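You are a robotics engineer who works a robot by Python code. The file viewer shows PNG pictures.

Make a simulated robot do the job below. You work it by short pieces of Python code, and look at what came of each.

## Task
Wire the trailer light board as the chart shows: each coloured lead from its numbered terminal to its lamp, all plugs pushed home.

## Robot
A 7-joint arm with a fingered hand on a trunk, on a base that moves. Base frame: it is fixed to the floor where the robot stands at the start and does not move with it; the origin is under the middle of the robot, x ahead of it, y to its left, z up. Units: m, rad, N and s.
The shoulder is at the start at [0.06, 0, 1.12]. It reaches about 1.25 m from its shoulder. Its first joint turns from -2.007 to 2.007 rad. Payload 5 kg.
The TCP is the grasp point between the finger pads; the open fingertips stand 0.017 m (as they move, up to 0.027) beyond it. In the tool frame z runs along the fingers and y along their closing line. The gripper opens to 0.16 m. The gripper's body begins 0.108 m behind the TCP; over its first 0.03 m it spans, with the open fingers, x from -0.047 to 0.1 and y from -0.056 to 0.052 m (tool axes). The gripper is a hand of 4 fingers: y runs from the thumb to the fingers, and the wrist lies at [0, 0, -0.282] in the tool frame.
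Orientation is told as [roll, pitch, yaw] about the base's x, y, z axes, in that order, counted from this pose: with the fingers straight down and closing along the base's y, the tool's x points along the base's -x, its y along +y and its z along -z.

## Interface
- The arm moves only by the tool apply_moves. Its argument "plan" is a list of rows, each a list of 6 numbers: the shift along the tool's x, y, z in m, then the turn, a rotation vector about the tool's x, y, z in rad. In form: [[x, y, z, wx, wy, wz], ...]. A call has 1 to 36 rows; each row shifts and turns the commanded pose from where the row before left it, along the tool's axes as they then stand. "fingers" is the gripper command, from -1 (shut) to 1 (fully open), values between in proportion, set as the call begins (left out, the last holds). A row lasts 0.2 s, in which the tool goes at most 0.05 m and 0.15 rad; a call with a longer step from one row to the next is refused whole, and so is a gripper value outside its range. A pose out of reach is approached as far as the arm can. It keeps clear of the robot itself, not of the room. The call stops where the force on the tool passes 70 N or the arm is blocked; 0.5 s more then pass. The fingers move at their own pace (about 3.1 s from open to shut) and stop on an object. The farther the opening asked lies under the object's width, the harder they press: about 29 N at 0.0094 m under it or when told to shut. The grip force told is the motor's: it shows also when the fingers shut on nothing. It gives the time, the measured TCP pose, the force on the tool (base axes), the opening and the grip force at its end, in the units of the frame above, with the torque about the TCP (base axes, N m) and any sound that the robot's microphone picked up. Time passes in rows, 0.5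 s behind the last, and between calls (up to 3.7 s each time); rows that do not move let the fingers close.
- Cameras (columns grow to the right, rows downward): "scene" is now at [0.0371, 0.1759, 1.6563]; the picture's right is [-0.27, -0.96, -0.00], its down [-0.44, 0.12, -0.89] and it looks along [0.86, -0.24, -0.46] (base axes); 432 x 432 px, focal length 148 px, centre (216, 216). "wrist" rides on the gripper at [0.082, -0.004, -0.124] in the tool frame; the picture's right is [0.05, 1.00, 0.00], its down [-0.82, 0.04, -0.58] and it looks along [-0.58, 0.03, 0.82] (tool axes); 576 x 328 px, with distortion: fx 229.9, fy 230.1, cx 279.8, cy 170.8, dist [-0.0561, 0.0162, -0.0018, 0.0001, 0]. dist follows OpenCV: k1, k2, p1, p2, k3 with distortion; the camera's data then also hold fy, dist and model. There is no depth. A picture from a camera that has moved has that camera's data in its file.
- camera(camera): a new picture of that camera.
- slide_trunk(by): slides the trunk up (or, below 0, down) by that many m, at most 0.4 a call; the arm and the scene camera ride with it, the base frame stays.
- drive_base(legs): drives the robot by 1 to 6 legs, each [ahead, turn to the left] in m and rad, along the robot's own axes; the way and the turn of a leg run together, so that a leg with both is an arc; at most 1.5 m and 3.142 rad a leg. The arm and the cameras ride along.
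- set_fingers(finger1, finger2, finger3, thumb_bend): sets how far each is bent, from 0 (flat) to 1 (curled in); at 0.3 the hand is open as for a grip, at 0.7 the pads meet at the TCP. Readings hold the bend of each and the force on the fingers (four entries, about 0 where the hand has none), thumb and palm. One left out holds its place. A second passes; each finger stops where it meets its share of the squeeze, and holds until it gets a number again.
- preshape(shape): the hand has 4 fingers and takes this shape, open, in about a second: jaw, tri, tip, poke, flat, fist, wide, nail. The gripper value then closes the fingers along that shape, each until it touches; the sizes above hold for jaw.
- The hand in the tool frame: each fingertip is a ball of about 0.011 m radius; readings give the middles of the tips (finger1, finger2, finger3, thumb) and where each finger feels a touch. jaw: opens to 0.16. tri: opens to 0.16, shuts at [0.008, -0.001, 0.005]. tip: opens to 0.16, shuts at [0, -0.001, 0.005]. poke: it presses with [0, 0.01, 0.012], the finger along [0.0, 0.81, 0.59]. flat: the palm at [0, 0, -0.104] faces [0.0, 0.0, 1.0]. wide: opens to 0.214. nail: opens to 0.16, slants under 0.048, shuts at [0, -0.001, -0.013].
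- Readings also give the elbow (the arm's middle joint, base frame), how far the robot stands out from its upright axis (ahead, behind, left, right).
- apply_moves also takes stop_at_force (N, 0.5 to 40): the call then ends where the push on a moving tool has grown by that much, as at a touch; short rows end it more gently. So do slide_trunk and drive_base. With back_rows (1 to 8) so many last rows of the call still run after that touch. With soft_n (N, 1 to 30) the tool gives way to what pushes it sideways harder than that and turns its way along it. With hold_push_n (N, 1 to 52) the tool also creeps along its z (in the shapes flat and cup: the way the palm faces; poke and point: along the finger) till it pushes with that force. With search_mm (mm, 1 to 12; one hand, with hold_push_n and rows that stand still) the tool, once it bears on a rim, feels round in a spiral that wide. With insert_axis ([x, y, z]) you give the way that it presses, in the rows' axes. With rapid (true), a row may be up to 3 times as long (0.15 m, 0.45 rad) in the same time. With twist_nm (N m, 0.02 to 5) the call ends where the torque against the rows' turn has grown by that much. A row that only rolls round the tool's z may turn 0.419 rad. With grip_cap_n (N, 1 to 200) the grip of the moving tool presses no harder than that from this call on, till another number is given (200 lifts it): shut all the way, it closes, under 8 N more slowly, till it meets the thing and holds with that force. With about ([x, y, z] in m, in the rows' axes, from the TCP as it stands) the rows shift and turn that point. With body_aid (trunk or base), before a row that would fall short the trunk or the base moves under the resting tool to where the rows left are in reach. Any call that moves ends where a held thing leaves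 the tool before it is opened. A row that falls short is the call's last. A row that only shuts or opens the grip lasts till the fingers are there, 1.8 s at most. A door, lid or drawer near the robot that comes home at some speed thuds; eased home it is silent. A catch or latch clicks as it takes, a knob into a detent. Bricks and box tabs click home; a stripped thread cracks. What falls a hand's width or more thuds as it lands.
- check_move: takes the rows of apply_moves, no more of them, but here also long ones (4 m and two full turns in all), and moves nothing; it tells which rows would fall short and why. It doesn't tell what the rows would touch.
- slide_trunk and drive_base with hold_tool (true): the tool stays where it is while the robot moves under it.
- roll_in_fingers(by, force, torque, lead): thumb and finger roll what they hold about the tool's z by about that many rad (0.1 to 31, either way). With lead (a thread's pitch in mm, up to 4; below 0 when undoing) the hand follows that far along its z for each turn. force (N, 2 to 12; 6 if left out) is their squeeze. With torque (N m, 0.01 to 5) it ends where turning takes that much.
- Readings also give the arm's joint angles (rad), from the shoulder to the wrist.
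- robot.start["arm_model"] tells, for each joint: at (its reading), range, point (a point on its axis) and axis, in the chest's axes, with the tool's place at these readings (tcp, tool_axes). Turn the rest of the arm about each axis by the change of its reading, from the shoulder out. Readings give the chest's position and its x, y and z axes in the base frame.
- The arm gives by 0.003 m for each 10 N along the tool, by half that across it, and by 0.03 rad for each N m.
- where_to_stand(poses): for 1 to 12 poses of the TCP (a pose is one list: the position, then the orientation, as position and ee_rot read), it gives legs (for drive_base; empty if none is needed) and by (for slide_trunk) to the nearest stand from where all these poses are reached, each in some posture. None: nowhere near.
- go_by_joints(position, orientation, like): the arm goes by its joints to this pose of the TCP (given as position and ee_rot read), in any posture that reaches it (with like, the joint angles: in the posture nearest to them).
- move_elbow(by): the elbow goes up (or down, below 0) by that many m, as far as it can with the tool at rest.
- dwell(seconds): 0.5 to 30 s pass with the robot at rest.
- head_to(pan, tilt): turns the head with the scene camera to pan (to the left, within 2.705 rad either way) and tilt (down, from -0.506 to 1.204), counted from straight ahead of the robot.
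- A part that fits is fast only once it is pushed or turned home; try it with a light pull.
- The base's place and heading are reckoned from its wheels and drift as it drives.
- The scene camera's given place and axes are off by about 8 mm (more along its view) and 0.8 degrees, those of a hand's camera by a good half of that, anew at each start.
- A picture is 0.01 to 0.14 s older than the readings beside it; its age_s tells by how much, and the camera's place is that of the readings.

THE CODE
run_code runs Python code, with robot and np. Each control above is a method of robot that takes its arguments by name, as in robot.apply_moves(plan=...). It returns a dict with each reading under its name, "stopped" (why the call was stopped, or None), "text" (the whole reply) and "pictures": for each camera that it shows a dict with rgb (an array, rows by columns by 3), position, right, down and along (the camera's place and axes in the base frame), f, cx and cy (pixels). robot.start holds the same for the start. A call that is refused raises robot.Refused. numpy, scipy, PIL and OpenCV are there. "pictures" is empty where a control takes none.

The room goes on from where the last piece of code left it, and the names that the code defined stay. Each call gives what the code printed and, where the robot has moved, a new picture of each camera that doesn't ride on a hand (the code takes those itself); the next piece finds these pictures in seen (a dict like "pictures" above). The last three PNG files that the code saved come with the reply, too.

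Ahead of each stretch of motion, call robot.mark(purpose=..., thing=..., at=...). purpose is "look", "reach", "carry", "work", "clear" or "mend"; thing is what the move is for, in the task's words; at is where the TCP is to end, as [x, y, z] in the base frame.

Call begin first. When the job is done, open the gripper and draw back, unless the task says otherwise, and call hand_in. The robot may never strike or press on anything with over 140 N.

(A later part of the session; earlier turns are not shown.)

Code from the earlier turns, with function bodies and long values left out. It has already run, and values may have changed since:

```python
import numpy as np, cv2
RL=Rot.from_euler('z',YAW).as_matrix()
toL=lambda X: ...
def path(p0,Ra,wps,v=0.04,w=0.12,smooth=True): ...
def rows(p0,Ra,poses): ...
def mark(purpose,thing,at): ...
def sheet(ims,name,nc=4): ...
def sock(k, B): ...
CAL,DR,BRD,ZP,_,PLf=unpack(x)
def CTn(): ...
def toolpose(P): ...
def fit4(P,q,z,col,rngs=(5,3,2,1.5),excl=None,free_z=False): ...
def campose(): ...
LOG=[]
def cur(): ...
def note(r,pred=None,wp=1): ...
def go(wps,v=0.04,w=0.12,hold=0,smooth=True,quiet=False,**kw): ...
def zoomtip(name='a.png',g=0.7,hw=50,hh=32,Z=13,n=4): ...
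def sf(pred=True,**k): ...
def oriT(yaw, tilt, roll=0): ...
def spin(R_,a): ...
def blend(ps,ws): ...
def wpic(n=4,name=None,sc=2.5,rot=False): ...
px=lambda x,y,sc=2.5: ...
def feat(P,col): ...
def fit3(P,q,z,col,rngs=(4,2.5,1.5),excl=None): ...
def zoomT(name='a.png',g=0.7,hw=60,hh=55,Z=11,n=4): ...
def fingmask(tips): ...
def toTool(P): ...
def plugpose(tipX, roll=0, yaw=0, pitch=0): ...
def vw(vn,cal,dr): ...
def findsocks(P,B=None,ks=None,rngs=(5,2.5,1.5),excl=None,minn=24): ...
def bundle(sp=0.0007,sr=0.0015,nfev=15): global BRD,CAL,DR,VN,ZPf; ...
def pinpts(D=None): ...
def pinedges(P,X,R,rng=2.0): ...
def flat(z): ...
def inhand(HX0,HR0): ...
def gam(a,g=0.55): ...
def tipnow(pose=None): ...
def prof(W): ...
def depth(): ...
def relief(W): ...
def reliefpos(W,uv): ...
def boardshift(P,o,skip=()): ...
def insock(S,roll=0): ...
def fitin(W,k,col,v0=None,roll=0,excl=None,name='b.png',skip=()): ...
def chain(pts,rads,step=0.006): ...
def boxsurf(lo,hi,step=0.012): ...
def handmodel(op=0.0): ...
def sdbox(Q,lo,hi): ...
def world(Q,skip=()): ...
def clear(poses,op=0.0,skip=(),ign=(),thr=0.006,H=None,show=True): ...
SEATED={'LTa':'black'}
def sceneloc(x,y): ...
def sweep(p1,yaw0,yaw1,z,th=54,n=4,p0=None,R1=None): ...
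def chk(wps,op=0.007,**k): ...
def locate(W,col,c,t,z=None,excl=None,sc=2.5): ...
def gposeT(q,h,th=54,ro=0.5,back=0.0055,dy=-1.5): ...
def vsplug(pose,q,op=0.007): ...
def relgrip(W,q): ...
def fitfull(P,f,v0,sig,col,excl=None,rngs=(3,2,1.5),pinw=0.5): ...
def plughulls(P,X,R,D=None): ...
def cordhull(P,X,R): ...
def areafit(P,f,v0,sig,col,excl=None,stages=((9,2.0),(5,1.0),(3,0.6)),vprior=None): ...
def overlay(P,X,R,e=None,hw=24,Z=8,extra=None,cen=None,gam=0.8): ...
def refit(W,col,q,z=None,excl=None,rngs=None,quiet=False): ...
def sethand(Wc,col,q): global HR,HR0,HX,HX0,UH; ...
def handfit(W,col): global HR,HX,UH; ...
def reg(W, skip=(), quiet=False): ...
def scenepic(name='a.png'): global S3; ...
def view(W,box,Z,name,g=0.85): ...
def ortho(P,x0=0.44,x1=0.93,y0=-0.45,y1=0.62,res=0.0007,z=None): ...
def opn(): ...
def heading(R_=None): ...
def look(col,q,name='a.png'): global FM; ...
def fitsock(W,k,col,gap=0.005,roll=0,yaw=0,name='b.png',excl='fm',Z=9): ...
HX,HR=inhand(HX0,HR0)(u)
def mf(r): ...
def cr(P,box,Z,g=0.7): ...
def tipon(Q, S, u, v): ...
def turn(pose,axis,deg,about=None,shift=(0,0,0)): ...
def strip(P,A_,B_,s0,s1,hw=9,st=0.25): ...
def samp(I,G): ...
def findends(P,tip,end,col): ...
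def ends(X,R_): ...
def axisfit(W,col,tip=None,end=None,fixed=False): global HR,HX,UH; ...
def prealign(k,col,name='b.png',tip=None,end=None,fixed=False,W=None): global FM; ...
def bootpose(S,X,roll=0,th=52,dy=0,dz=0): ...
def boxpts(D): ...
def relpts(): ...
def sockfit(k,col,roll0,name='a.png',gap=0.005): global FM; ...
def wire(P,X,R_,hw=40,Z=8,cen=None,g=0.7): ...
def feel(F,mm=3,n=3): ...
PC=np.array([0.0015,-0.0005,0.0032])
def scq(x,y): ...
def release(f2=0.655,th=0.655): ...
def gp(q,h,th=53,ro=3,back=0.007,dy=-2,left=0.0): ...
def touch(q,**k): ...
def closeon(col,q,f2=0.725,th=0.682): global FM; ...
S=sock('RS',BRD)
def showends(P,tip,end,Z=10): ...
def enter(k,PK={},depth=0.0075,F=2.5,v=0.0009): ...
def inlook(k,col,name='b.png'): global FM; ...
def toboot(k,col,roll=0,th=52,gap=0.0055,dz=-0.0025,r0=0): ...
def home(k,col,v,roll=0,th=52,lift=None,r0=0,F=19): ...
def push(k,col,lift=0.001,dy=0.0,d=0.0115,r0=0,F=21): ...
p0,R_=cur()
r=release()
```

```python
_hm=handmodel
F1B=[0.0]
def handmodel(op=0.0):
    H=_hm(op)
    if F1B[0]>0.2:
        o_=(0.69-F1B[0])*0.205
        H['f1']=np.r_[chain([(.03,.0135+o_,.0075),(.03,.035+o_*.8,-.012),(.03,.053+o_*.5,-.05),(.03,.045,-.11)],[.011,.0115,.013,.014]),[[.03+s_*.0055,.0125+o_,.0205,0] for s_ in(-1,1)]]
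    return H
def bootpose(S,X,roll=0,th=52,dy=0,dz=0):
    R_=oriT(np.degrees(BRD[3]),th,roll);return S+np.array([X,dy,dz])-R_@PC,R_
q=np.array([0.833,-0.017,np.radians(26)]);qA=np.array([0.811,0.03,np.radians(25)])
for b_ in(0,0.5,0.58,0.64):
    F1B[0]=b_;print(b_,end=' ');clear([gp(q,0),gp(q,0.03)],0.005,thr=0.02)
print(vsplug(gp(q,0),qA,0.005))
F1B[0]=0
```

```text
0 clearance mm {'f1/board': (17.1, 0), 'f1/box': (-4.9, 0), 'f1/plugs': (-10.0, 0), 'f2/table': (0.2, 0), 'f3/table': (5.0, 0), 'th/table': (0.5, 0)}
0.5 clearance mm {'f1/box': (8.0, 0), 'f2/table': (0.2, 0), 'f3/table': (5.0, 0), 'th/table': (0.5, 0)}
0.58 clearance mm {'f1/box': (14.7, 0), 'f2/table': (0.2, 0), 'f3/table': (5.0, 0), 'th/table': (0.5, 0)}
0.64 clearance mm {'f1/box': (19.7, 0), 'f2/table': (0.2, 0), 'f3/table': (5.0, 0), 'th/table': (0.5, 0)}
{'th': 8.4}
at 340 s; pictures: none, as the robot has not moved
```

```python
p0,R_=cur();mark('clear','orange plug in RIGHT STOP',p0+[-0.045,0,0.035])
go([(p0+[-0.016,0,0.02],R_),(p0+[-0.05,0.02,0.04],R_)],v=0.025,quiet=True,grip_cap_n=13)
mark('reach','purple plug',gp(q,0)[0])
r=robot.set_fingers(finger1=0.55);note(r,cur(),3)
hv=gp(q,0.045);hv=(hv[0]+[-0.02,-0.01,0],hv[1])
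wps=[(np.array([0.795,-0.2,0.94]),oriT(8,53,1)),hv]
F1B[0]=0.3;chk(wps,0.005,v=0.025,w=0.1);F1B[0]=0.55
r=go(wps,v=0.025,w=0.1);print(r['bend'],r['fingertips'])
W,q=look('purple',q)
```

```text
15 rows every row is in reach
clearance mm {'f1/box': (11.4, 14), 'f1/plugs': (9.7, 12)}
t 345.8 p [ 0.8026 -0.0324  0.9033] F [ 0.2 -0.5  0. ] gap 0.0677 grip 0.0 ff [0.0, 0.0, 0.1, 0.0, 0.1, 0.0] q [0.675, 0.724, 0.513, 2.133, -0.805, -0.45, 1.644] stop None ["joints allow a turn about the tool's z of: [4.014, -6.109]"]
  est [ 0.803  -0.0332  0.9029] err [-0.001   0.0014  0.0011] 0.0026
[0.49, 0.65, 1.0, 0.65] [[0.0299, 0.0522, 0.0103], [0.0009, 0.0207, 0.0058], [-0.0296, -0.0259, -0.0536], [-0.0001, -0.0257, 0.0054]]
purple [ 0.8401 -0.0233] 23.4 rms 0.1 dil 0.41
pinch: ahead, left, above table mm [-33.8   7.9  59.5] hand yaw 0.6
at 346 s; pictures: scene, a.png
```

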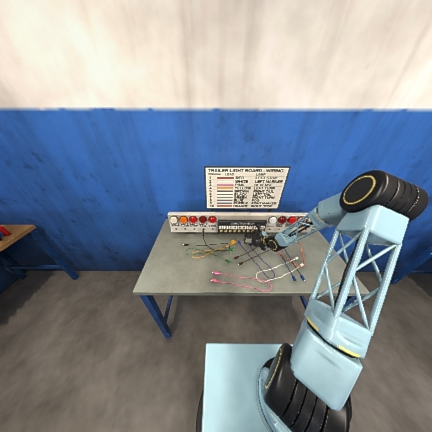

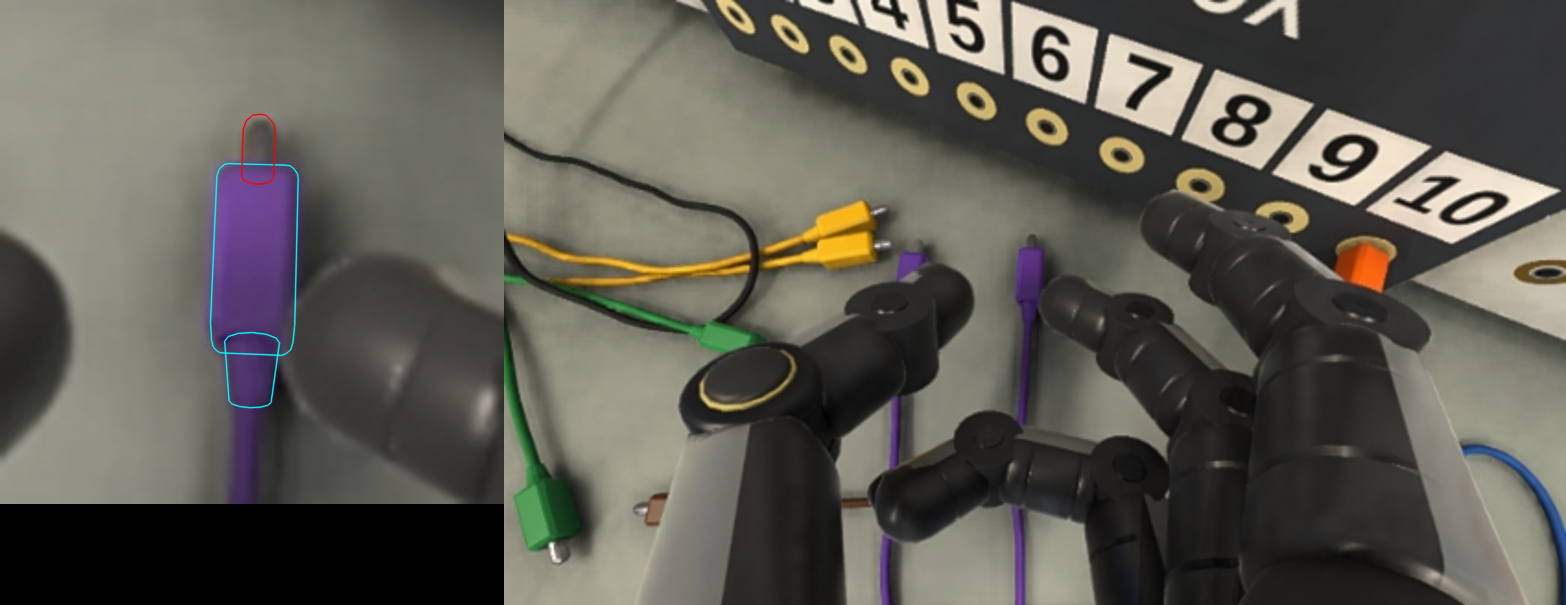

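```python
r=robot.set_fingers(finger1=0.62);note(r,cur(),3);print(r['fingertips']);F1B[0]=0.6
chk([gp(q,0.018),gp(q,0.003)],0.005,v=0.015,w=0.1)
go([gp(q,0.018)],v=0.015,w=0.1,quiet=True)
W,q=look('purple',q)
r=touch(q)
r,Wc,ims=closeon('purple',q,0.73,0.686);sheet(ims,'b.png')
```

```text
[[0.0302, 0.0276, 0.0061], [0.0009, 0.0207, 0.0058], [-0.0296, -0.0259, -0.0536], [-0.0001, -0.0257, 0.0054]]
6 rows every row is in reach
clearance mm {'f1/box': (10.1, 3), 'f2/table': (3.2, 5), 'f3/table': (8.0, 5), 'th/table': (3.5, 5)}
purple [ 0.8403 -0.0231] 22.7 rms 0.1 dil 0.33
pinch: ahead, left, above table mm [-6.9 -0.6 29.6] hand yaw -1.3
touch 13.0 [0.0, 1.8, 0.0, 0.0, 0.1, 0.0] ['touch: [-, [-0.0061, 0.0179, 0.019], -, -]']
  after [0.0, 1.6, 0.0, 0.0, 0.1, 0.0]
t 353.1 p [ 0.8305 -0.0301  0.8564] F [-0.2 -0.   0.8] gap 0.0374 grip 3.5 ff [0.1, 3.4, 0.0, 0.1, 3.8, 0.0] q [0.555, 0.81, 0.412, 2.072, -0.661, -0.51, 1.574] stop None ['mean force: [-0.12, -0.31, 0.57]', 'touch: [-, [-0.0007, 0.008, 0.0052], -, [0.0001, -0.0049, 0.0052]]']
   [[0.0302, 0.0276, 0.0061], [0.0008, 0.0163, 0.0054], [-0.0296, -0.0259, -0.0536], [-0.0007, -0.0161, 0.0048]] [0.62, 0.67, 1.0, 0.68]
pinch: ahead, left, above table mm [-6.7  2.5 12.5] hand yaw -2.6
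purple [ 0.8422 -0.0269] 23.3 rms 0.1 dil 0.45
ends [275.4 126.3] [276.6 192.3] len 66.03 slide,side [-1.2  0. ] yaw,pitch [0.2 3.5]
at 354 s; pictures: scene, a.png, b.png
```

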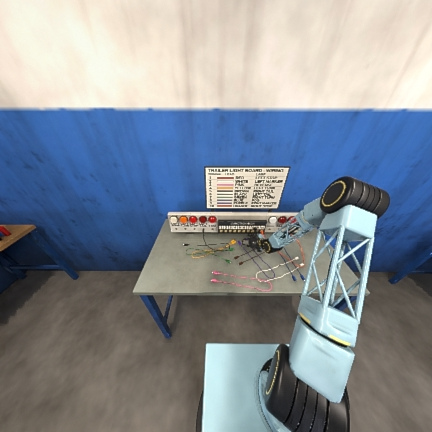

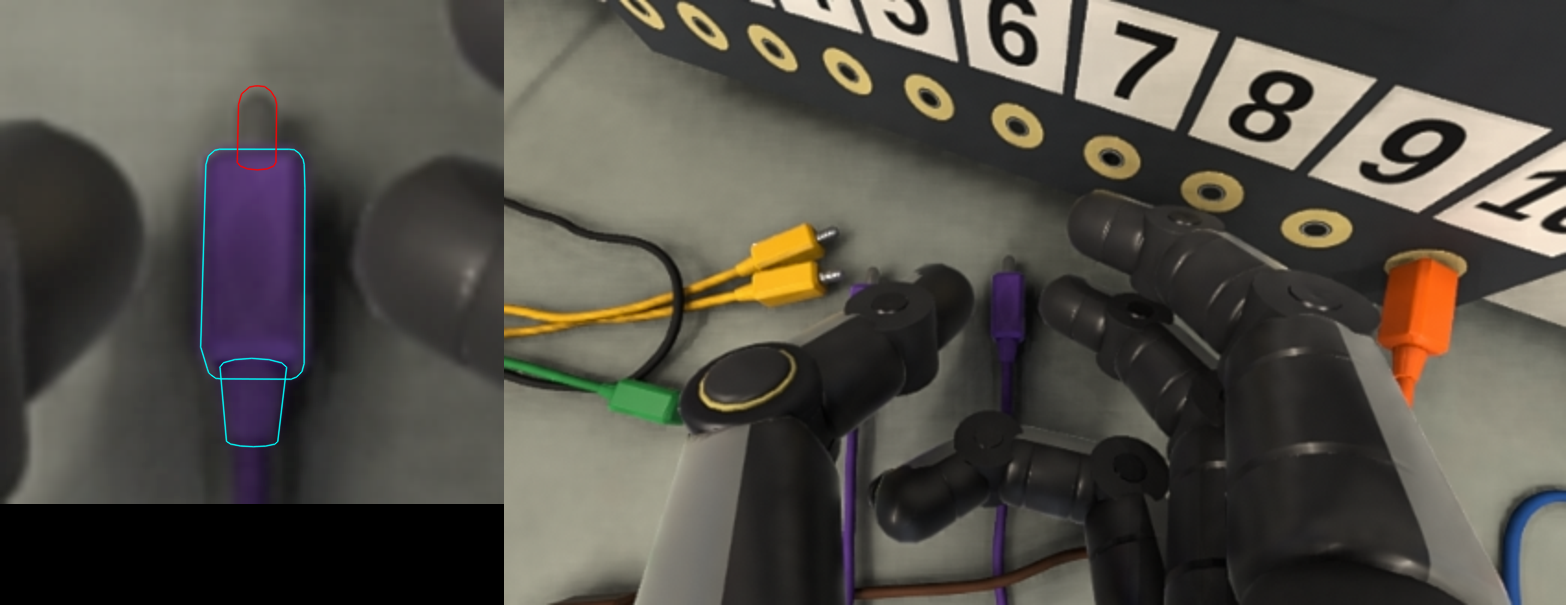

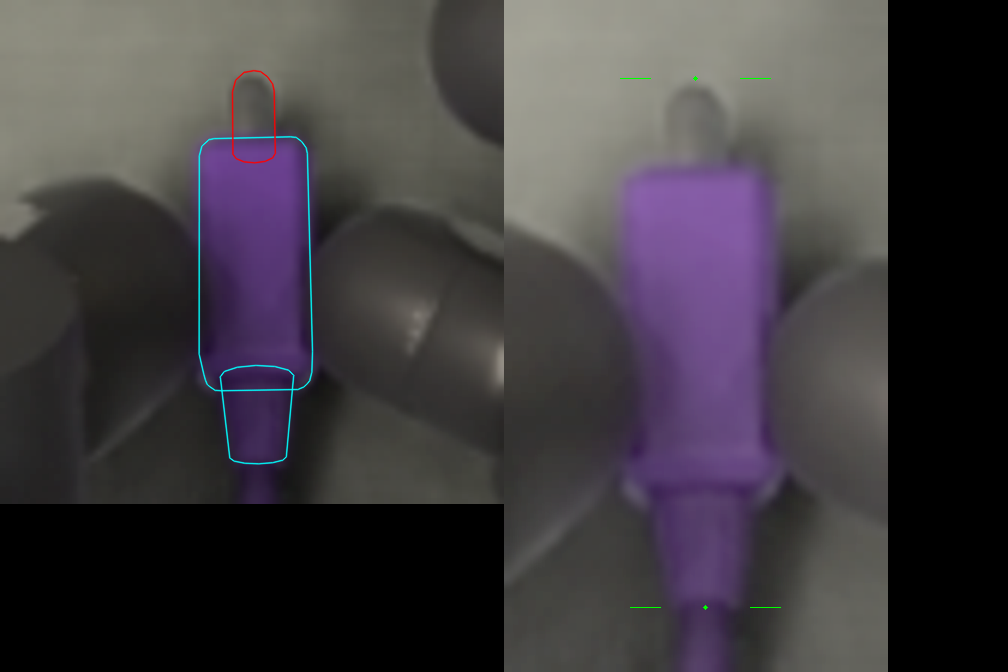

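```python
r=sf(finger2=0.73)
p0,R_=cur();mark('carry','purple lead',(0.79,-0.04,1.2))
wps=[(p0+[-0.004,-0.001,0.012],R_),(np.array([0.79,-0.035,0.95]),oriT(15,60,2))]
chk(wps,0.0,v=0.02,w=0.1)
r=go(wps,v=0.02,w=0.1,quiet=True)
r=robot.set_fingers(finger1=0.0);note(r,cur(),3);print(r['finger forces']);F1B[0]=0
wps=[(np.array([0.78,-0.04,1.08]),oriT(10,75,1)),(np.array([0.79,-0.04,1.25]),oriT(5,90))]
r=go(wps,v=0.025,w=0.1,hold=2);print(mf(r),r['fingertips'])
W=wpic(4);FM=fingmask(r['fingertips']);im=axisfit(W,'purple',*ends(HX,HR));sheet([im],'b.png');scenepic('a.png')
```

```text
t 359.1 p [ 0.8304 -0.03    0.8563] F [-1.1 -0.5  1.6] gap 0.0394 grip 4.2 ff [0.0, 4.2, 0.0, 0.0, 4.2, 0.0] q [0.555, 0.81, 0.412, 2.072, -0.661, -0.51, 1.574] stop None ['mean force: [0.07, 0.09, 0.5]', 'touch: [-, [-0.0006, 0.0045, 0.0046], -, [-0.0004, -0.0073, 0.0055]]']
   [[0.0302, 0.0276, 0.0061], [0.0001, 0.0144, 0.0048], [-0.0296, -0.0259, -0.0536], [0.0002, -0.0184, 0.0036]] [0.62, 0.69, 1.0, 0.67]
8 rows every row is in reach
clearance mm {'f1/box': (11.7, 0), 'f2/table': (5.2, 0), 'f3/table': (9.7, 0), 'th/table': (5.0, 0)}
[0.0, 0.0, 0.0, 0.0, 0.0, 0.1]
t 366.2 p [ 0.787  -0.0395  1.2513] F [ 0.5 -0.2  0.4] gap 0.1208 grip 0.1 ff [0.0, 0.1, 0.1, 0.0, 0.0, 0.0] q [0.604, 0.199, 0.496, 2.347, -0.251, -0.948, 1.623] stop None ['mean force: [0.28, -0.1, 0.08]', "joints allow a turn about the tool's z of: [3.491, -4.712]"]
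  est [ 0.7883 -0.0397  1.251 ] err [-0.003   0.0005  0.0013] 0.0028
[ 0.05 -0.29  0.08] [[0.0298, 0.1149, -0.0073], [0.0001, 0.008, 0.0043], [-0.0296, -0.0259, -0.0536], [0.0001, -0.0166, 0.0046]]
ends [275.5 123.5] [273.4 197.1] len 73.61 slide,side [-5.   1.2] yaw,pitch [-2.9 21.3]
at 366 s; pictures: scene, b.png, a.png
```

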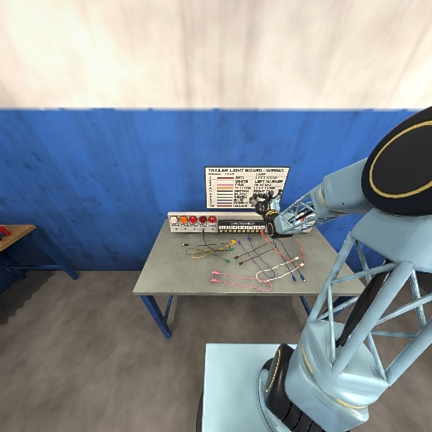

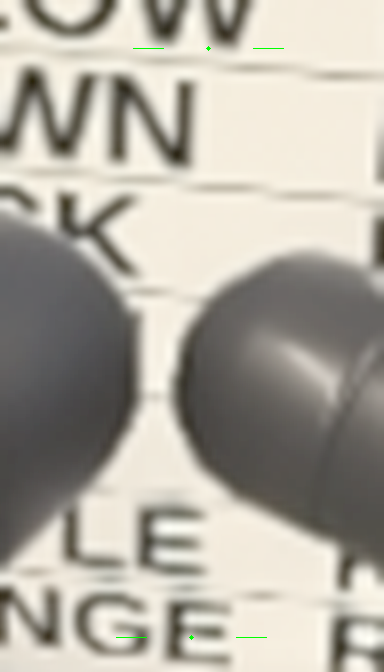

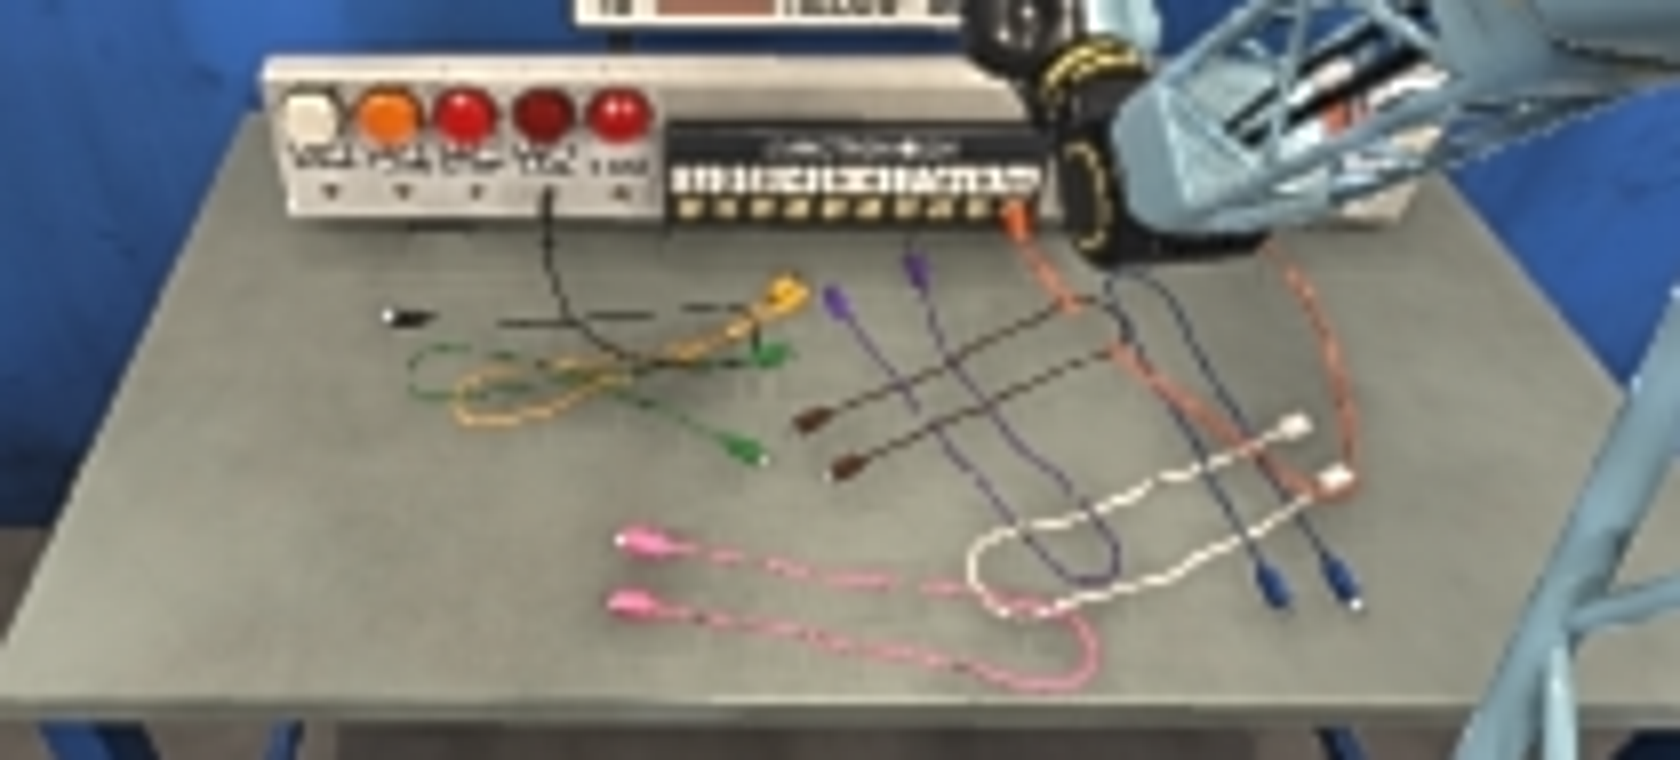

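```python
for r_,_,_ in LOG[-5:]:
    print(r_['t'],r_['finger forces'],r_['fingertips'][1],r_['fingertips'][3],r_['stopped'],[l for l in r_['text'].split('\n') if l.startswith(('touch','heard'))],toL(r_['position']).round(3))
```

```text
353.1 [0.1, 3.4, 0.0, 0.1, 3.8, 0.0] [0.0008, 0.0163, 0.0054] [-0.0007, -0.0161, 0.0048] None ['touch: [-, [-0.0007, 0.008, 0.0052], -, [0.0001, -0.0049, 0.0052]]'] [ 0.83  -0.03   0.856]
359.1 [0.0, 4.2, 0.0, 0.0, 4.2, 0.0] [0.0001, 0.0144, 0.0048] [0.0002, -0.0184, 0.0036] None ['touch: [-, [-0.0006, 0.0045, 0.0046], -, [-0.0004, -0.0073, 0.0055]]'] [ 0.83  -0.03   0.856]
361.0 [0.0, 5.6, 0.1, 0.0, 5.6, 0.0] [-0.0002, 0.0169, 0.0059] [0.0007, -0.0152, 0.0038] None ['touch: [-, [-0.0004, 0.008, 0.0054], -, [0.0001, -0.0046, 0.0046]]'] [ 0.79  -0.035  0.95 ]
362.3 [0.0, 0.0, 0.0, 0.0, 0.0, 0.1] [0.0001, 0.008, 0.0043] [0.0001, -0.0166, 0.0046] None ['heard: thud'] [ 0.79  -0.035  0.95 ]
366.2 [0.0, 0.1, 0.1, 0.0, 0.0, 0.0] [0.0001, 0.008, 0.0043] [0.0001, -0.0166, 0.0046] None [] [ 0.787 -0.039  1.251]
at 366 s; pictures: none, as the robot has not moved
```

```python
c=scq(918,268);c2=scq(935,330);q=np.r_[c,np.arctan2(*(c-c2)[::-1])];print(q,np.degrees(q[2]))
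mark('mend','purple plug',gp(q,0)[0]);r=release()
hv=gp(q,0.05);hv=(hv[0]+[-0.015,0,0],hv[1])
wps=[(np.array([0.79,-0.045,1.02]),oriT(5,62,1)),hv];chk(wps,0.005,v=0.04,w=0.12)
r=go(wps,v=0.04,w=0.12,quiet=True)
FM=fingmask(r['fingertips']);W=wpic(4,'a.png');print(r['fingertips'])
```

```text
[ 0.8547 -0.0571  0.0081] 0.4613762335464909
11 rows every row is in reach
clearance mm {}
[[0.0304, 0.1215, -0.0119], [0.0, 0.0208, 0.0065], [-0.0296, -0.0259, -0.0536], [0.0003, -0.0234, 0.0041]]
at 370 s; pictures: scene, a.png
```

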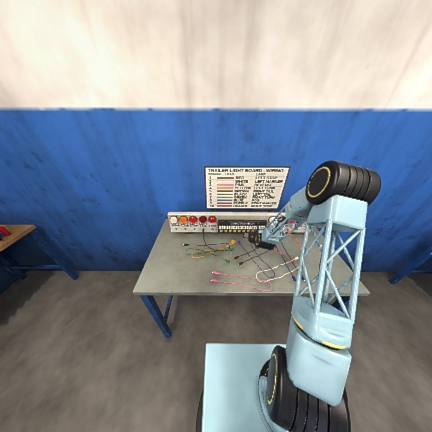

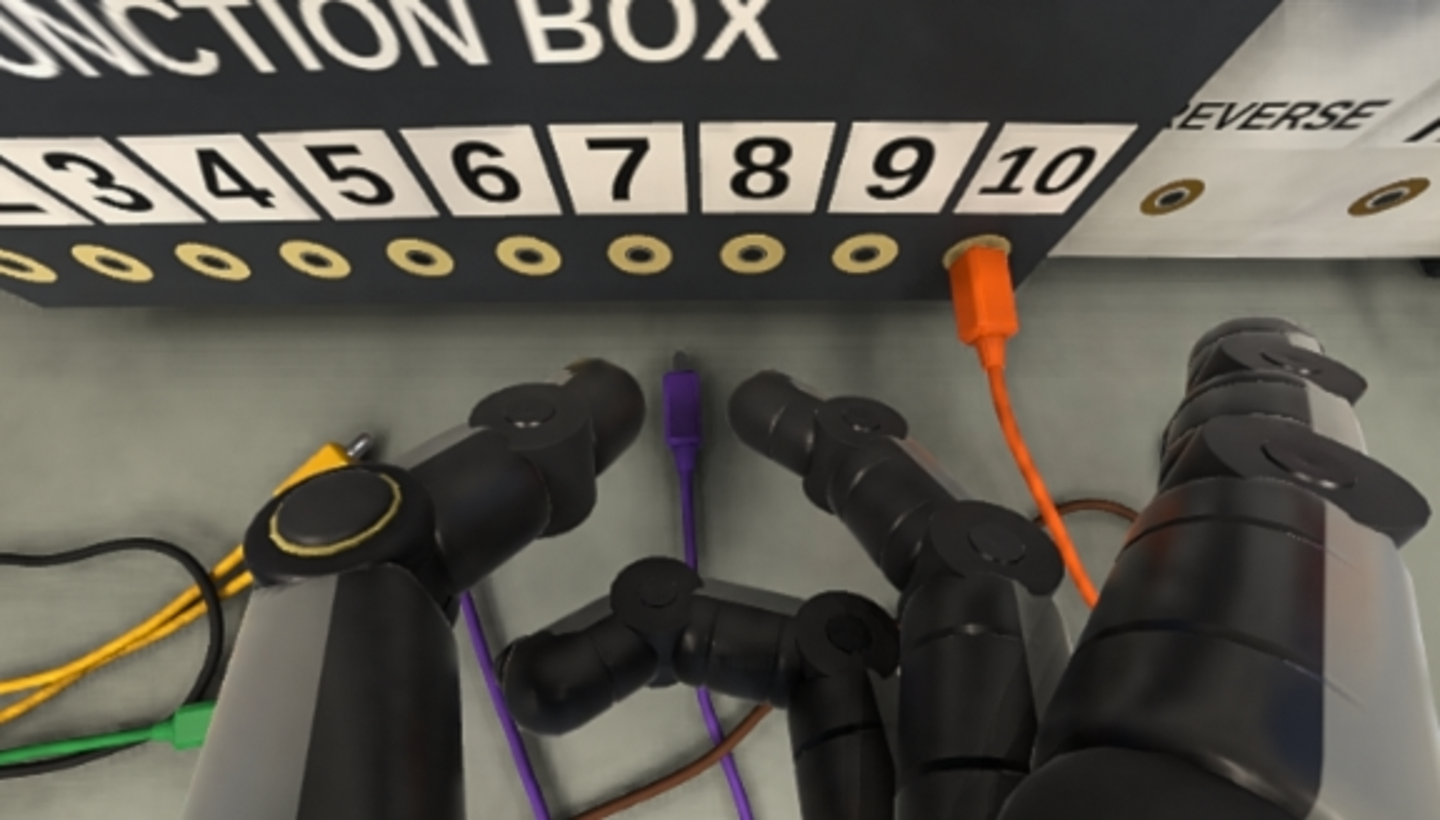

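```python
q,im=locate(W,'purple',(682,405),(681,355),excl=FM)
chk([gp(q,0.018),gp(q,0.003)],0.005,v=0.015,w=0.1)
go([gp(q,0.018)],v=0.015,w=0.1,quiet=True)
W,q=look('purple',q,name='a.png')
def gp(q,h,th=53,ro=2,back=0.007,dy=-2,left=0.0):
    p_,R_=gposeT(q,h,th,ro,back,dy);return p_+left*np.array([-np.sin(q[2]),np.cos(q[2]),0]),R_
r=touch(q)
r,Wc,ims=closeon('purple',q,0.73,0.686);sheet(ims,'a.png')
def release(f2=0.655,th=0.655):
    r=robot.set_fingers(finger1=0.0,finger2=f2,thumb_bend=th);note(r,cur(),3);return r
```

```text
purple [ 0.8563 -0.0545] 3.6 rms 0.08 dil 0.32
6 rows every row is in reach
clearance mm {'f1/plugs': (12.4, 5), 'f2/table': (3.2, 5), 'f3/table': (8.0, 5), 'th/table': (3.5, 5)}
purple [ 0.8552 -0.0539] 2.5 rms 0.12 dil 0.65
pinch: ahead, left, above table mm [-5.7  0.9 32. ] hand yaw -1.4
touch 13.0 [0.1, 0.8, 0.0, 0.0, 0.1, 0.0] ['touch: [-, [-0.0056, 0.0192, 0.0189], -, -]']
t 375.3 p [ 0.8436 -0.0567  0.8572] F [ 0.1 -0.6  0. ] gap 0.1309 grip 3.7 ff [0.1, 3.4, 0.1, 0.0, 3.9, 0.0] q [0.375, 0.773, 0.304, 2.107, -0.045, -0.614, 1.37] stop None ['mean force: [0.13, -0.12, 0.78]', 'touch: [-, [-0.0006, 0.0079, 0.0059], -, [-0.002, -0.0058, 0.0076]]']
   [[0.0302, 0.1258, -0.0167], [0.0003, 0.0167, 0.0049], [-0.0296, -0.0259, -0.0536], [0.0, -0.0149, 0.0038]] [0.0, 0.67, 1.0, 0.69]
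pinch: ahead, left, above table mm [-6.1  3.2 12.4] hand yaw -0.8
purple [ 0.8529 -0.059 ] 1.3 rms 0.09 dil 0.48
ends [277.9 127.5] [276.7 193. ] len 65.52 slide,side [-1. -0.] yaw,pitch [-0.   1.6]
at 375 s; pictures: scene, a.png
```

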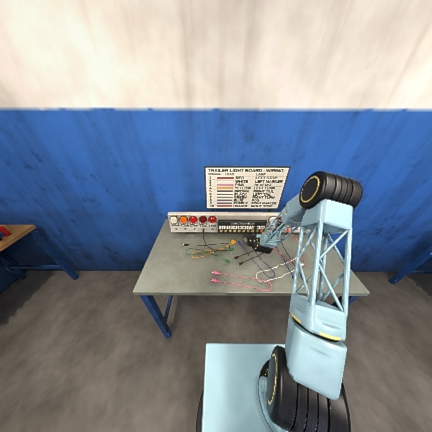

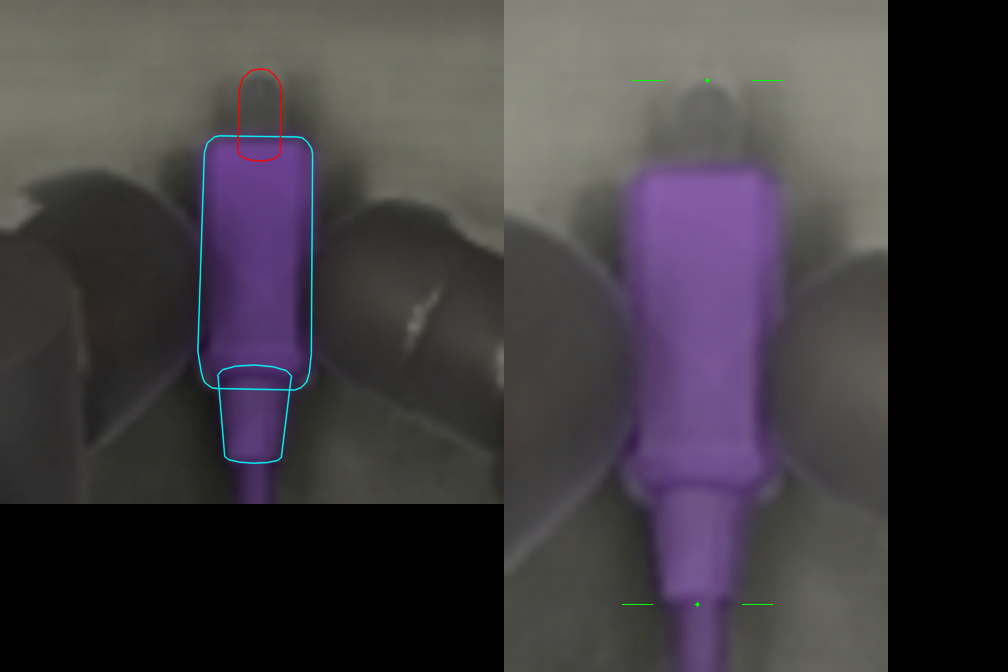

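```python
r=robot.apply_moves(plan=[[0.]*6],grip_cap_n=18);r=sf(finger2=0.73)
p0,R_=cur();mark('carry','purple lead',(0.80,-0.06,1.25))
wps=[(p0+[-0.006,0,0.012],R_),(np.array([0.80,-0.06,0.95]),oriT(5,60,1)),(np.array([0.78,-0.06,1.08]),oriT(8,75,1)),(np.array([0.79,-0.06,1.25]),oriT(8,90))]
chk(wps,0.0,v=0.025,w=0.1)
r=go(wps,v=0.025,w=0.1,hold=2);print(mf(r),r['fingertips'])
W=wpic(4);FM=fingmask(r['fingertips']);im=axisfit(W,'purple',*ends(HX,HR));sheet([im],'b.png');scenepic('a.png')
```

```text
t 377.1 p [ 0.8435 -0.0567  0.8573] F [0.1 0.2 0.9] gap 0.1315 grip 6.1 ff [0.1, 5.6, 0.0, 0.0, 6.1, 0.1] q [0.375, 0.773, 0.304, 2.107, -0.044, -0.614, 1.368] stop None ['mean force: [-0.58, 0.06, 1.35]', 'touch: [-, [-0.0015, 0.008, 0.006], -, [-0.0008, -0.0062, 0.0055]]']
   [[0.0302, 0.1258, -0.0167], [-0.0009, 0.0163, 0.0065], [-0.0296, -0.0259, -0.0536], [0.0005, -0.0149, 0.0047]] [0.0, 0.67, 1.0, 0.69]
19 rows every row is in reach
clearance mm {'f1/plugs': (17.5, 0), 'f2/table': (7.5, 0), 'f3/table': (11.9, 0), 'th/table': (6.7, 0)}
t 381.3 p [ 0.7879 -0.0579  1.2489] F [-0.  -0.1 -0.5] gap 0.1309 grip 5.5 ff [0.1, 5.8, 0.0, 0.0, 5.8, 0.0] q [0.695, 0.225, 0.52, 2.33, -0.401, -0.965, 1.689] stop None ['mean force: [0.21, 0.65, -0.19]', 'touch: [-, [-0.0004, 0.0083, 0.0053], -, [-0.0011, -0.0053, 0.006]]', "joints allow a turn about the tool's z of: [3.665, -4.887]"]
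  est [ 0.7893 -0.058   1.2494] err [-0.0021  0.0021 -0.0011] 0.0079
[ 0.67  0.13 -0.19] [[0.0302, 0.1258, -0.0167], [-0.0009, 0.0163, 0.0065], [-0.0296, -0.0259, -0.0536], [0.0005, -0.0149, 0.0047]]
ends [279.2 125. ] [278.1 191. ] len 66.0 slide,side [ 0.3 -0.9] yaw,pitch [0.1 3.7]
at 381 s; pictures: scene, b.png, a.png
```

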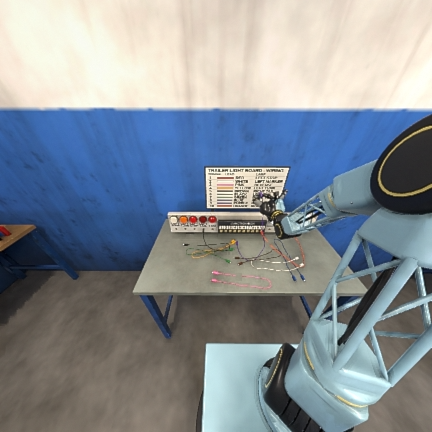

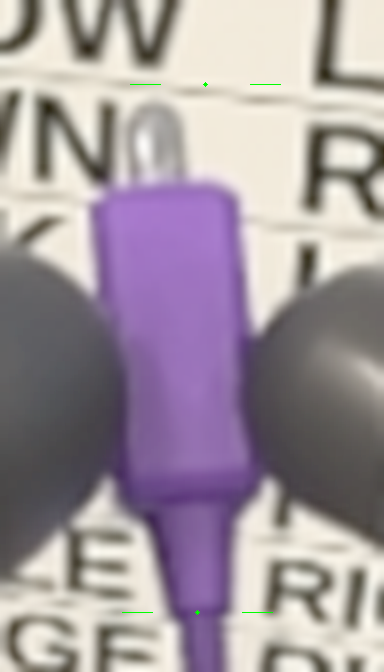

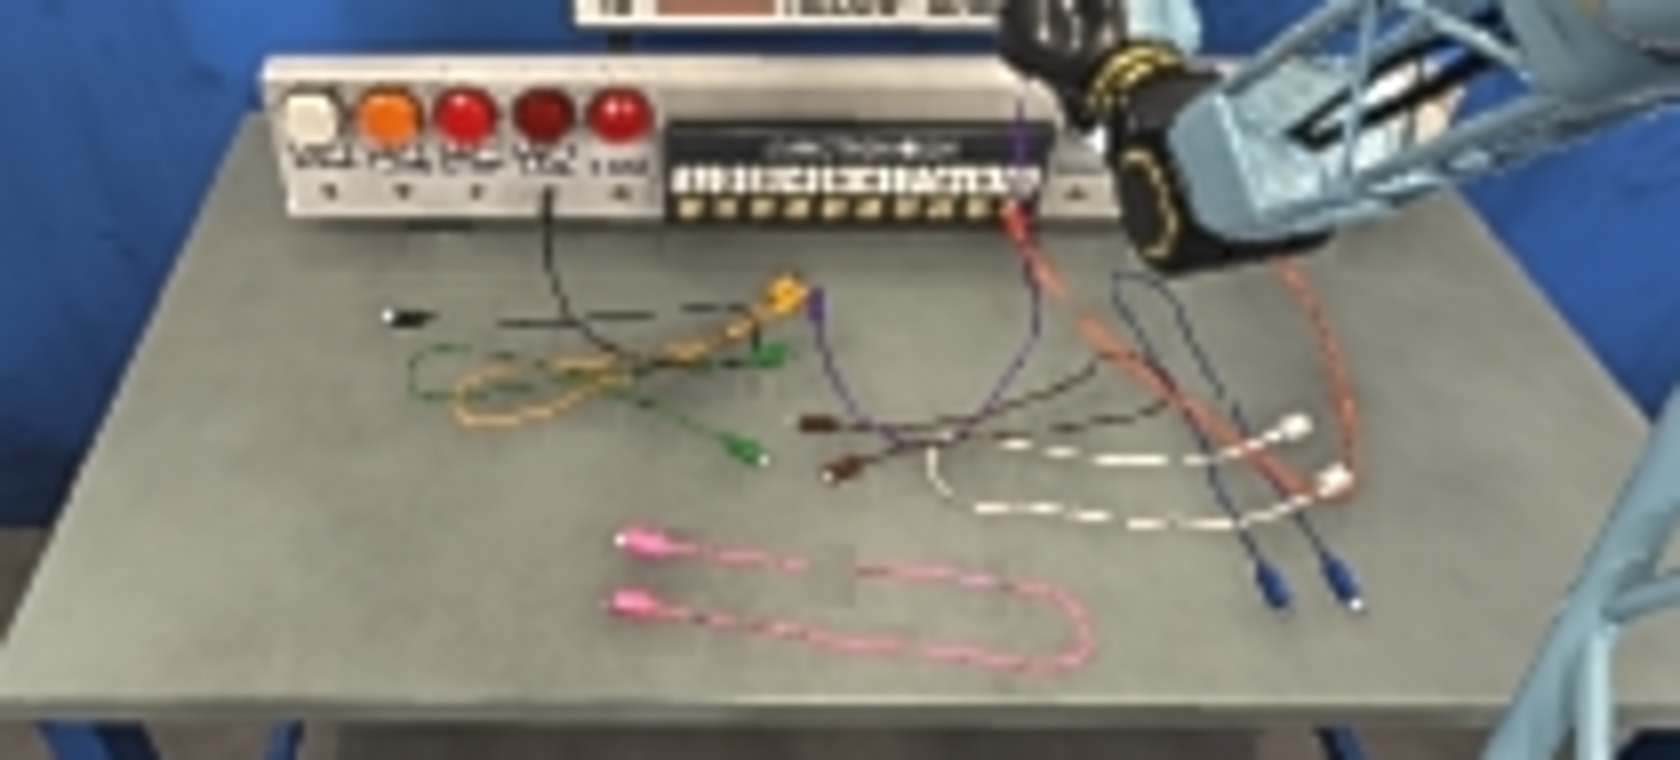

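```python
mark('carry','purple lead',(0.72,-0.07,1.61))
wps=[(np.array([0.73,-0.09,1.42]),oriT(5,97)),(np.array([0.72,-0.07,1.61]),oriT(0,102))]
chk(wps,0.0,v=0.018,w=0.1)
r=go(wps,v=0.018,w=0.1,hold=3);print(mf(r),r['fingertips'])
scenepic('a.png')
```

```text
23 rows every row is in reach
clearance mm {}
t 392.3 p [ 0.7189 -0.0689  1.6111] F [-0.   0.1 -0.3] gap 0.1308 grip 5.8 ff [0.1, 5.7, 0.0, 0.0, 5.7, 0.0] q [1.597, 0.876, 2.248, 2.058, 0.749, -0.77, 0.031] stop None ['mean force: [-0.19, 0.07, -0.09]', 'touch: [-, [-0.0005, 0.0086, 0.0066], -, [-0.0014, -0.0052, 0.0059]]', "joints allow a turn about the tool's z of: [3.665, -3.491]"]
  est [ 0.7198 -0.0693  1.6106] err [-0.0011  0.0011  0.0011] 0.0043
[-0.03  0.2  -0.09] [[0.0302, 0.1258, -0.0167], [-0.0009, 0.0163, 0.0065], [-0.0296, -0.0259, -0.0536], [0.0005, -0.0149, 0.0047]]
at 393 s; pictures: scene, a.png
```

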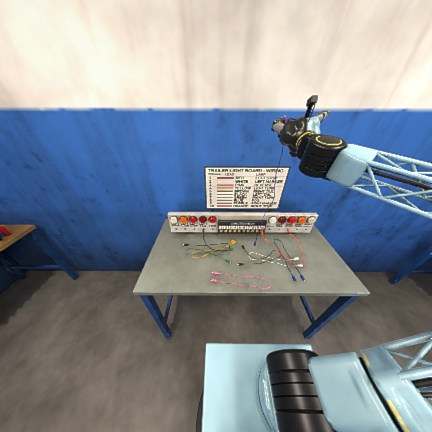

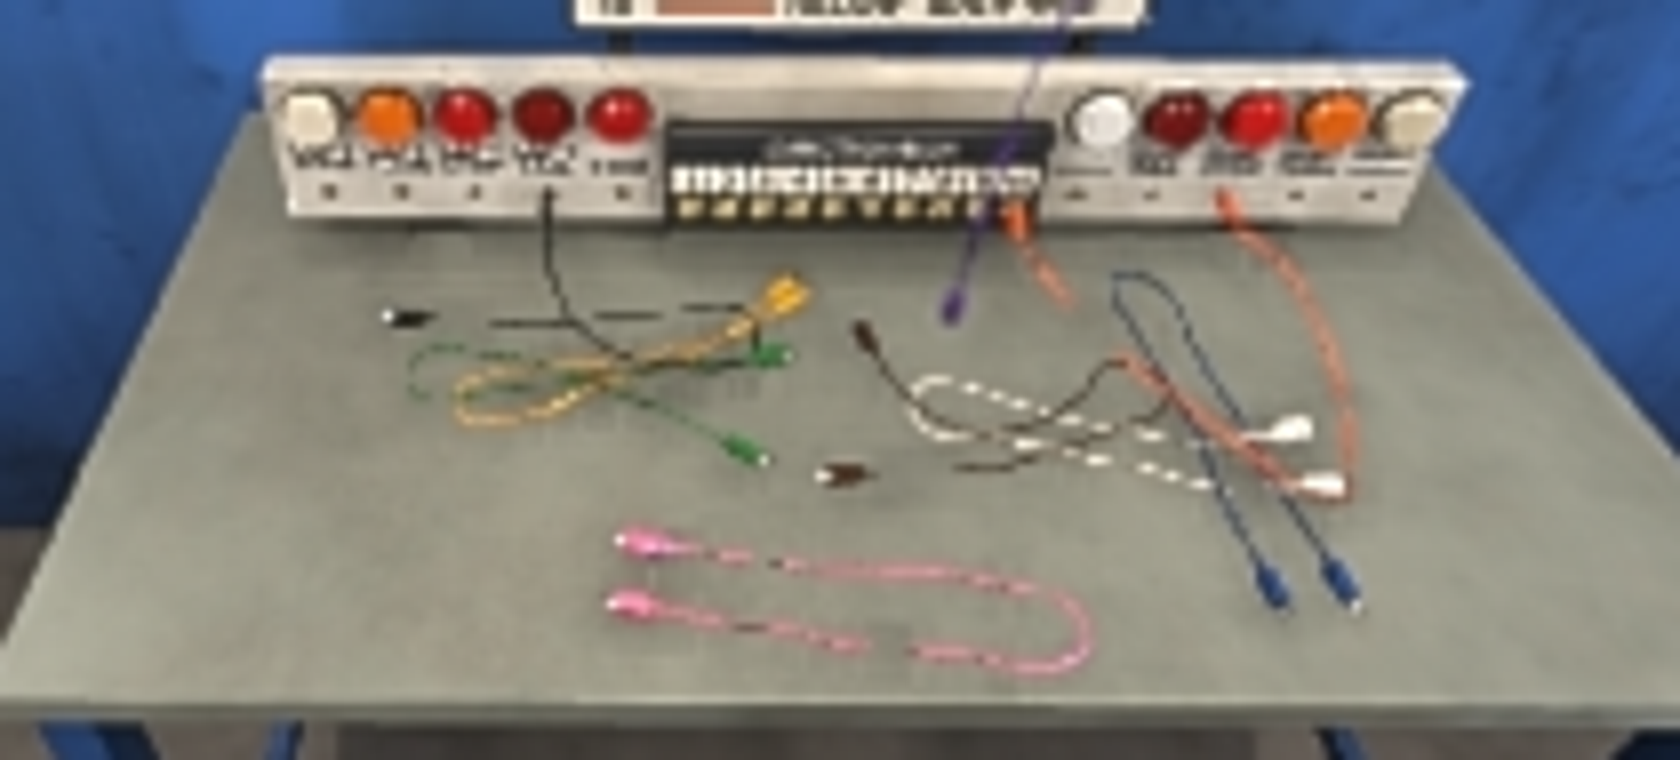

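```python
print(toL(r['elbow']),r['text'])
W=wpic(4);im=axisfit(W,'purple',(273.5,127.5),(278.1,191));sheet([im],'a.png')
S=sock('9',BRD);PK=dict(roll=-12);pre=plugpose(S-[0.02,0,0],**PK)
w1=[(np.array([0.79,-0.3,1.59]),oriT(0,100)),(np.array([0.83,-0.50,1.57]),oriT(-5,98))]
w2=[(np.array([0.82,-0.51,1.51]),oriT(-5,96)),(np.array([0.73,-0.53,1.42]),oriT(-5,90)),(np.array([0.70,-0.44,1.31]),oriT(0,83)),(np.array([0.72,-0.30,1.15]),oriT(15,73)),(np.array([0.77,-0.17,1.0]),oriT(15,60,-6)),(pre[0]+[-0.03,-0.005,0.025],pre[1]),pre]
p0,Ra=cur();print(robot.check_move(plan=rows(p0,Ra,w1+w2))['text'].split('\nfingertips')[0])
clear(path(*w1[-1],w2,v=0.03,w=0.1),0.0,thr=0.025);clear([plugpose(S+[0.0055,0,0],**PK)],0.0,thr=0.02)
```

```text
[ 0.1042 -0.3644  1.4575] t: 392.3
position: [1.2138, -0.3839, 1.6111]
ee_rot: [3.121, 1.361, 1.052]
force: [-0.1, 0.0, -0.3]
mean force: [-0.19, 0.07, -0.09]
moment: [0.01, 0.02, -0.01]
finger_gap: 0.1308
grasp_force: 5.8
shape: fingers
bend: [0.0, 0.67, 1.0, 0.68]
finger forces: [0.1, 5.7, 0.0, 0.0, 5.7, 0.0]
fingertips: [[0.0302, 0.1258, -0.0167], [-0.0009, 0.0163, 0.0065], [-0.0296, -0.0259, -0.0536], [0.0005, -0.0149, 0.0047]]
touch: [-, [-0.0005, 0.0086, 0.0066], -, [-0.0014, -0.0052, 0.0059]]
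joint angles: [1.597, 0.876, 2.248, 2.058, 0.749, -0.77, 0.031]
elbow: [1.1792, -1.0651, 1.4575]
joints allow a turn about the tool's z of: [3.665, -3.491]
trunk travel left (down, up): [-0.474, 0.516]
robot x, y, heading: [0.8209, -0.964, 1.068]
stands out: [0.724, 0.31, 0.35, 0.464]
chest position: [0.8193, -0.9652, 1.1194]
chest axes: [[0.48, 0.8773, 0.0], [-0.8773, 0.48, 0.0], [0.0, 0.0, 1.0]]
head pan, tilt: [0.0, 0.621]
ends [271.5 130.7] [278.7 191.3] len 61.06 slide,side [0.  0.8] yaw,pitch [ 7.3 -7.9]
every row is in reach
clearance mm {'f2/plugs': (11.3, 32)}
clearance mm {'f2/box': (11.9, 0), 'f2/plugs': (-1.8, 0), 'th/box': (6.5, 0)}
at 396 s; pictures: scene, a.png
```

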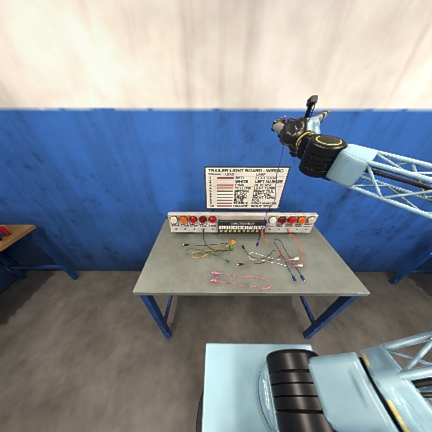

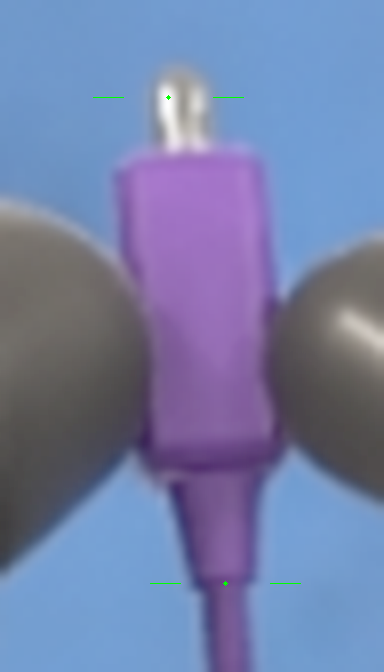

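```python
axisfit(W,'purple',(273.0,126.7),(278.7,191.3),True)
PK=dict(roll=-14);pre=plugpose(S-[0.02,0,0],**PK);w2[-2:]=[(pre[0]+[-0.03,-0.005,0.025],pre[1]),pre]
mark('carry','purple lead to terminal 9',pre[0])
r=go(w1,v=0.04,w=0.1,hold=2,quiet=True)
r=go(w2,v=0.028,w=0.1,hold=1);print(toL(r['elbow']),r['fingertips'])
W=prealign('9','purple',tip=ends(HX,HR)[0],end=ends(HX,HR)[1]);scenepic('a.png')
```

```text
ends [273.  126.7] [278.7 191.3] len 64.85 slide,side [-0.1  0.4] yaw,pitch [5.9 0.5]
t 413.4 p [ 0.8301 -0.1092  0.9043] F [ 0.9 -0.4 -0.7] gap 0.1306 grip 5.0 ff [0.1, 4.9, 0.1, 0.0, 4.8, 0.0] q [-0.63, 0.908, -0.885, 2.15, 2.822, 0.653, -0.897] stop None ['touch: [-, [-0.0015, 0.0081, 0.0067], -, [-0.0022, -0.0047, 0.0073]]', "joints allow a turn about the tool's z of: [4.014, -2.618]"]
  est [ 0.8314 -0.1085  0.9041] err [-0.0029 -0.0015 -0.0001] 0.0042
[0.4298 0.214  1.4051] [[0.0302, 0.1258, -0.0167], [-0.0009, 0.0163, 0.0065], [-0.0296, -0.0259, -0.0536], [0.0005, -0.0149, 0.0047]]
ends [273.2 126.4] [278.1 191.7] len 65.49 slide,side [-0.4  0.6] yaw,pitch [5.2 2. ]
reg ['5', '6', '7', '8', '9', 'REV'] res 0.05 shift mm [ 0.1 -1.3  0.5]
tip-socket mm [-21.9  -2.2   0.3] yaw,pitch [-0.4  1.5] tilt 54.8
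at 413 s; pictures: scene, b.png, a.png
```

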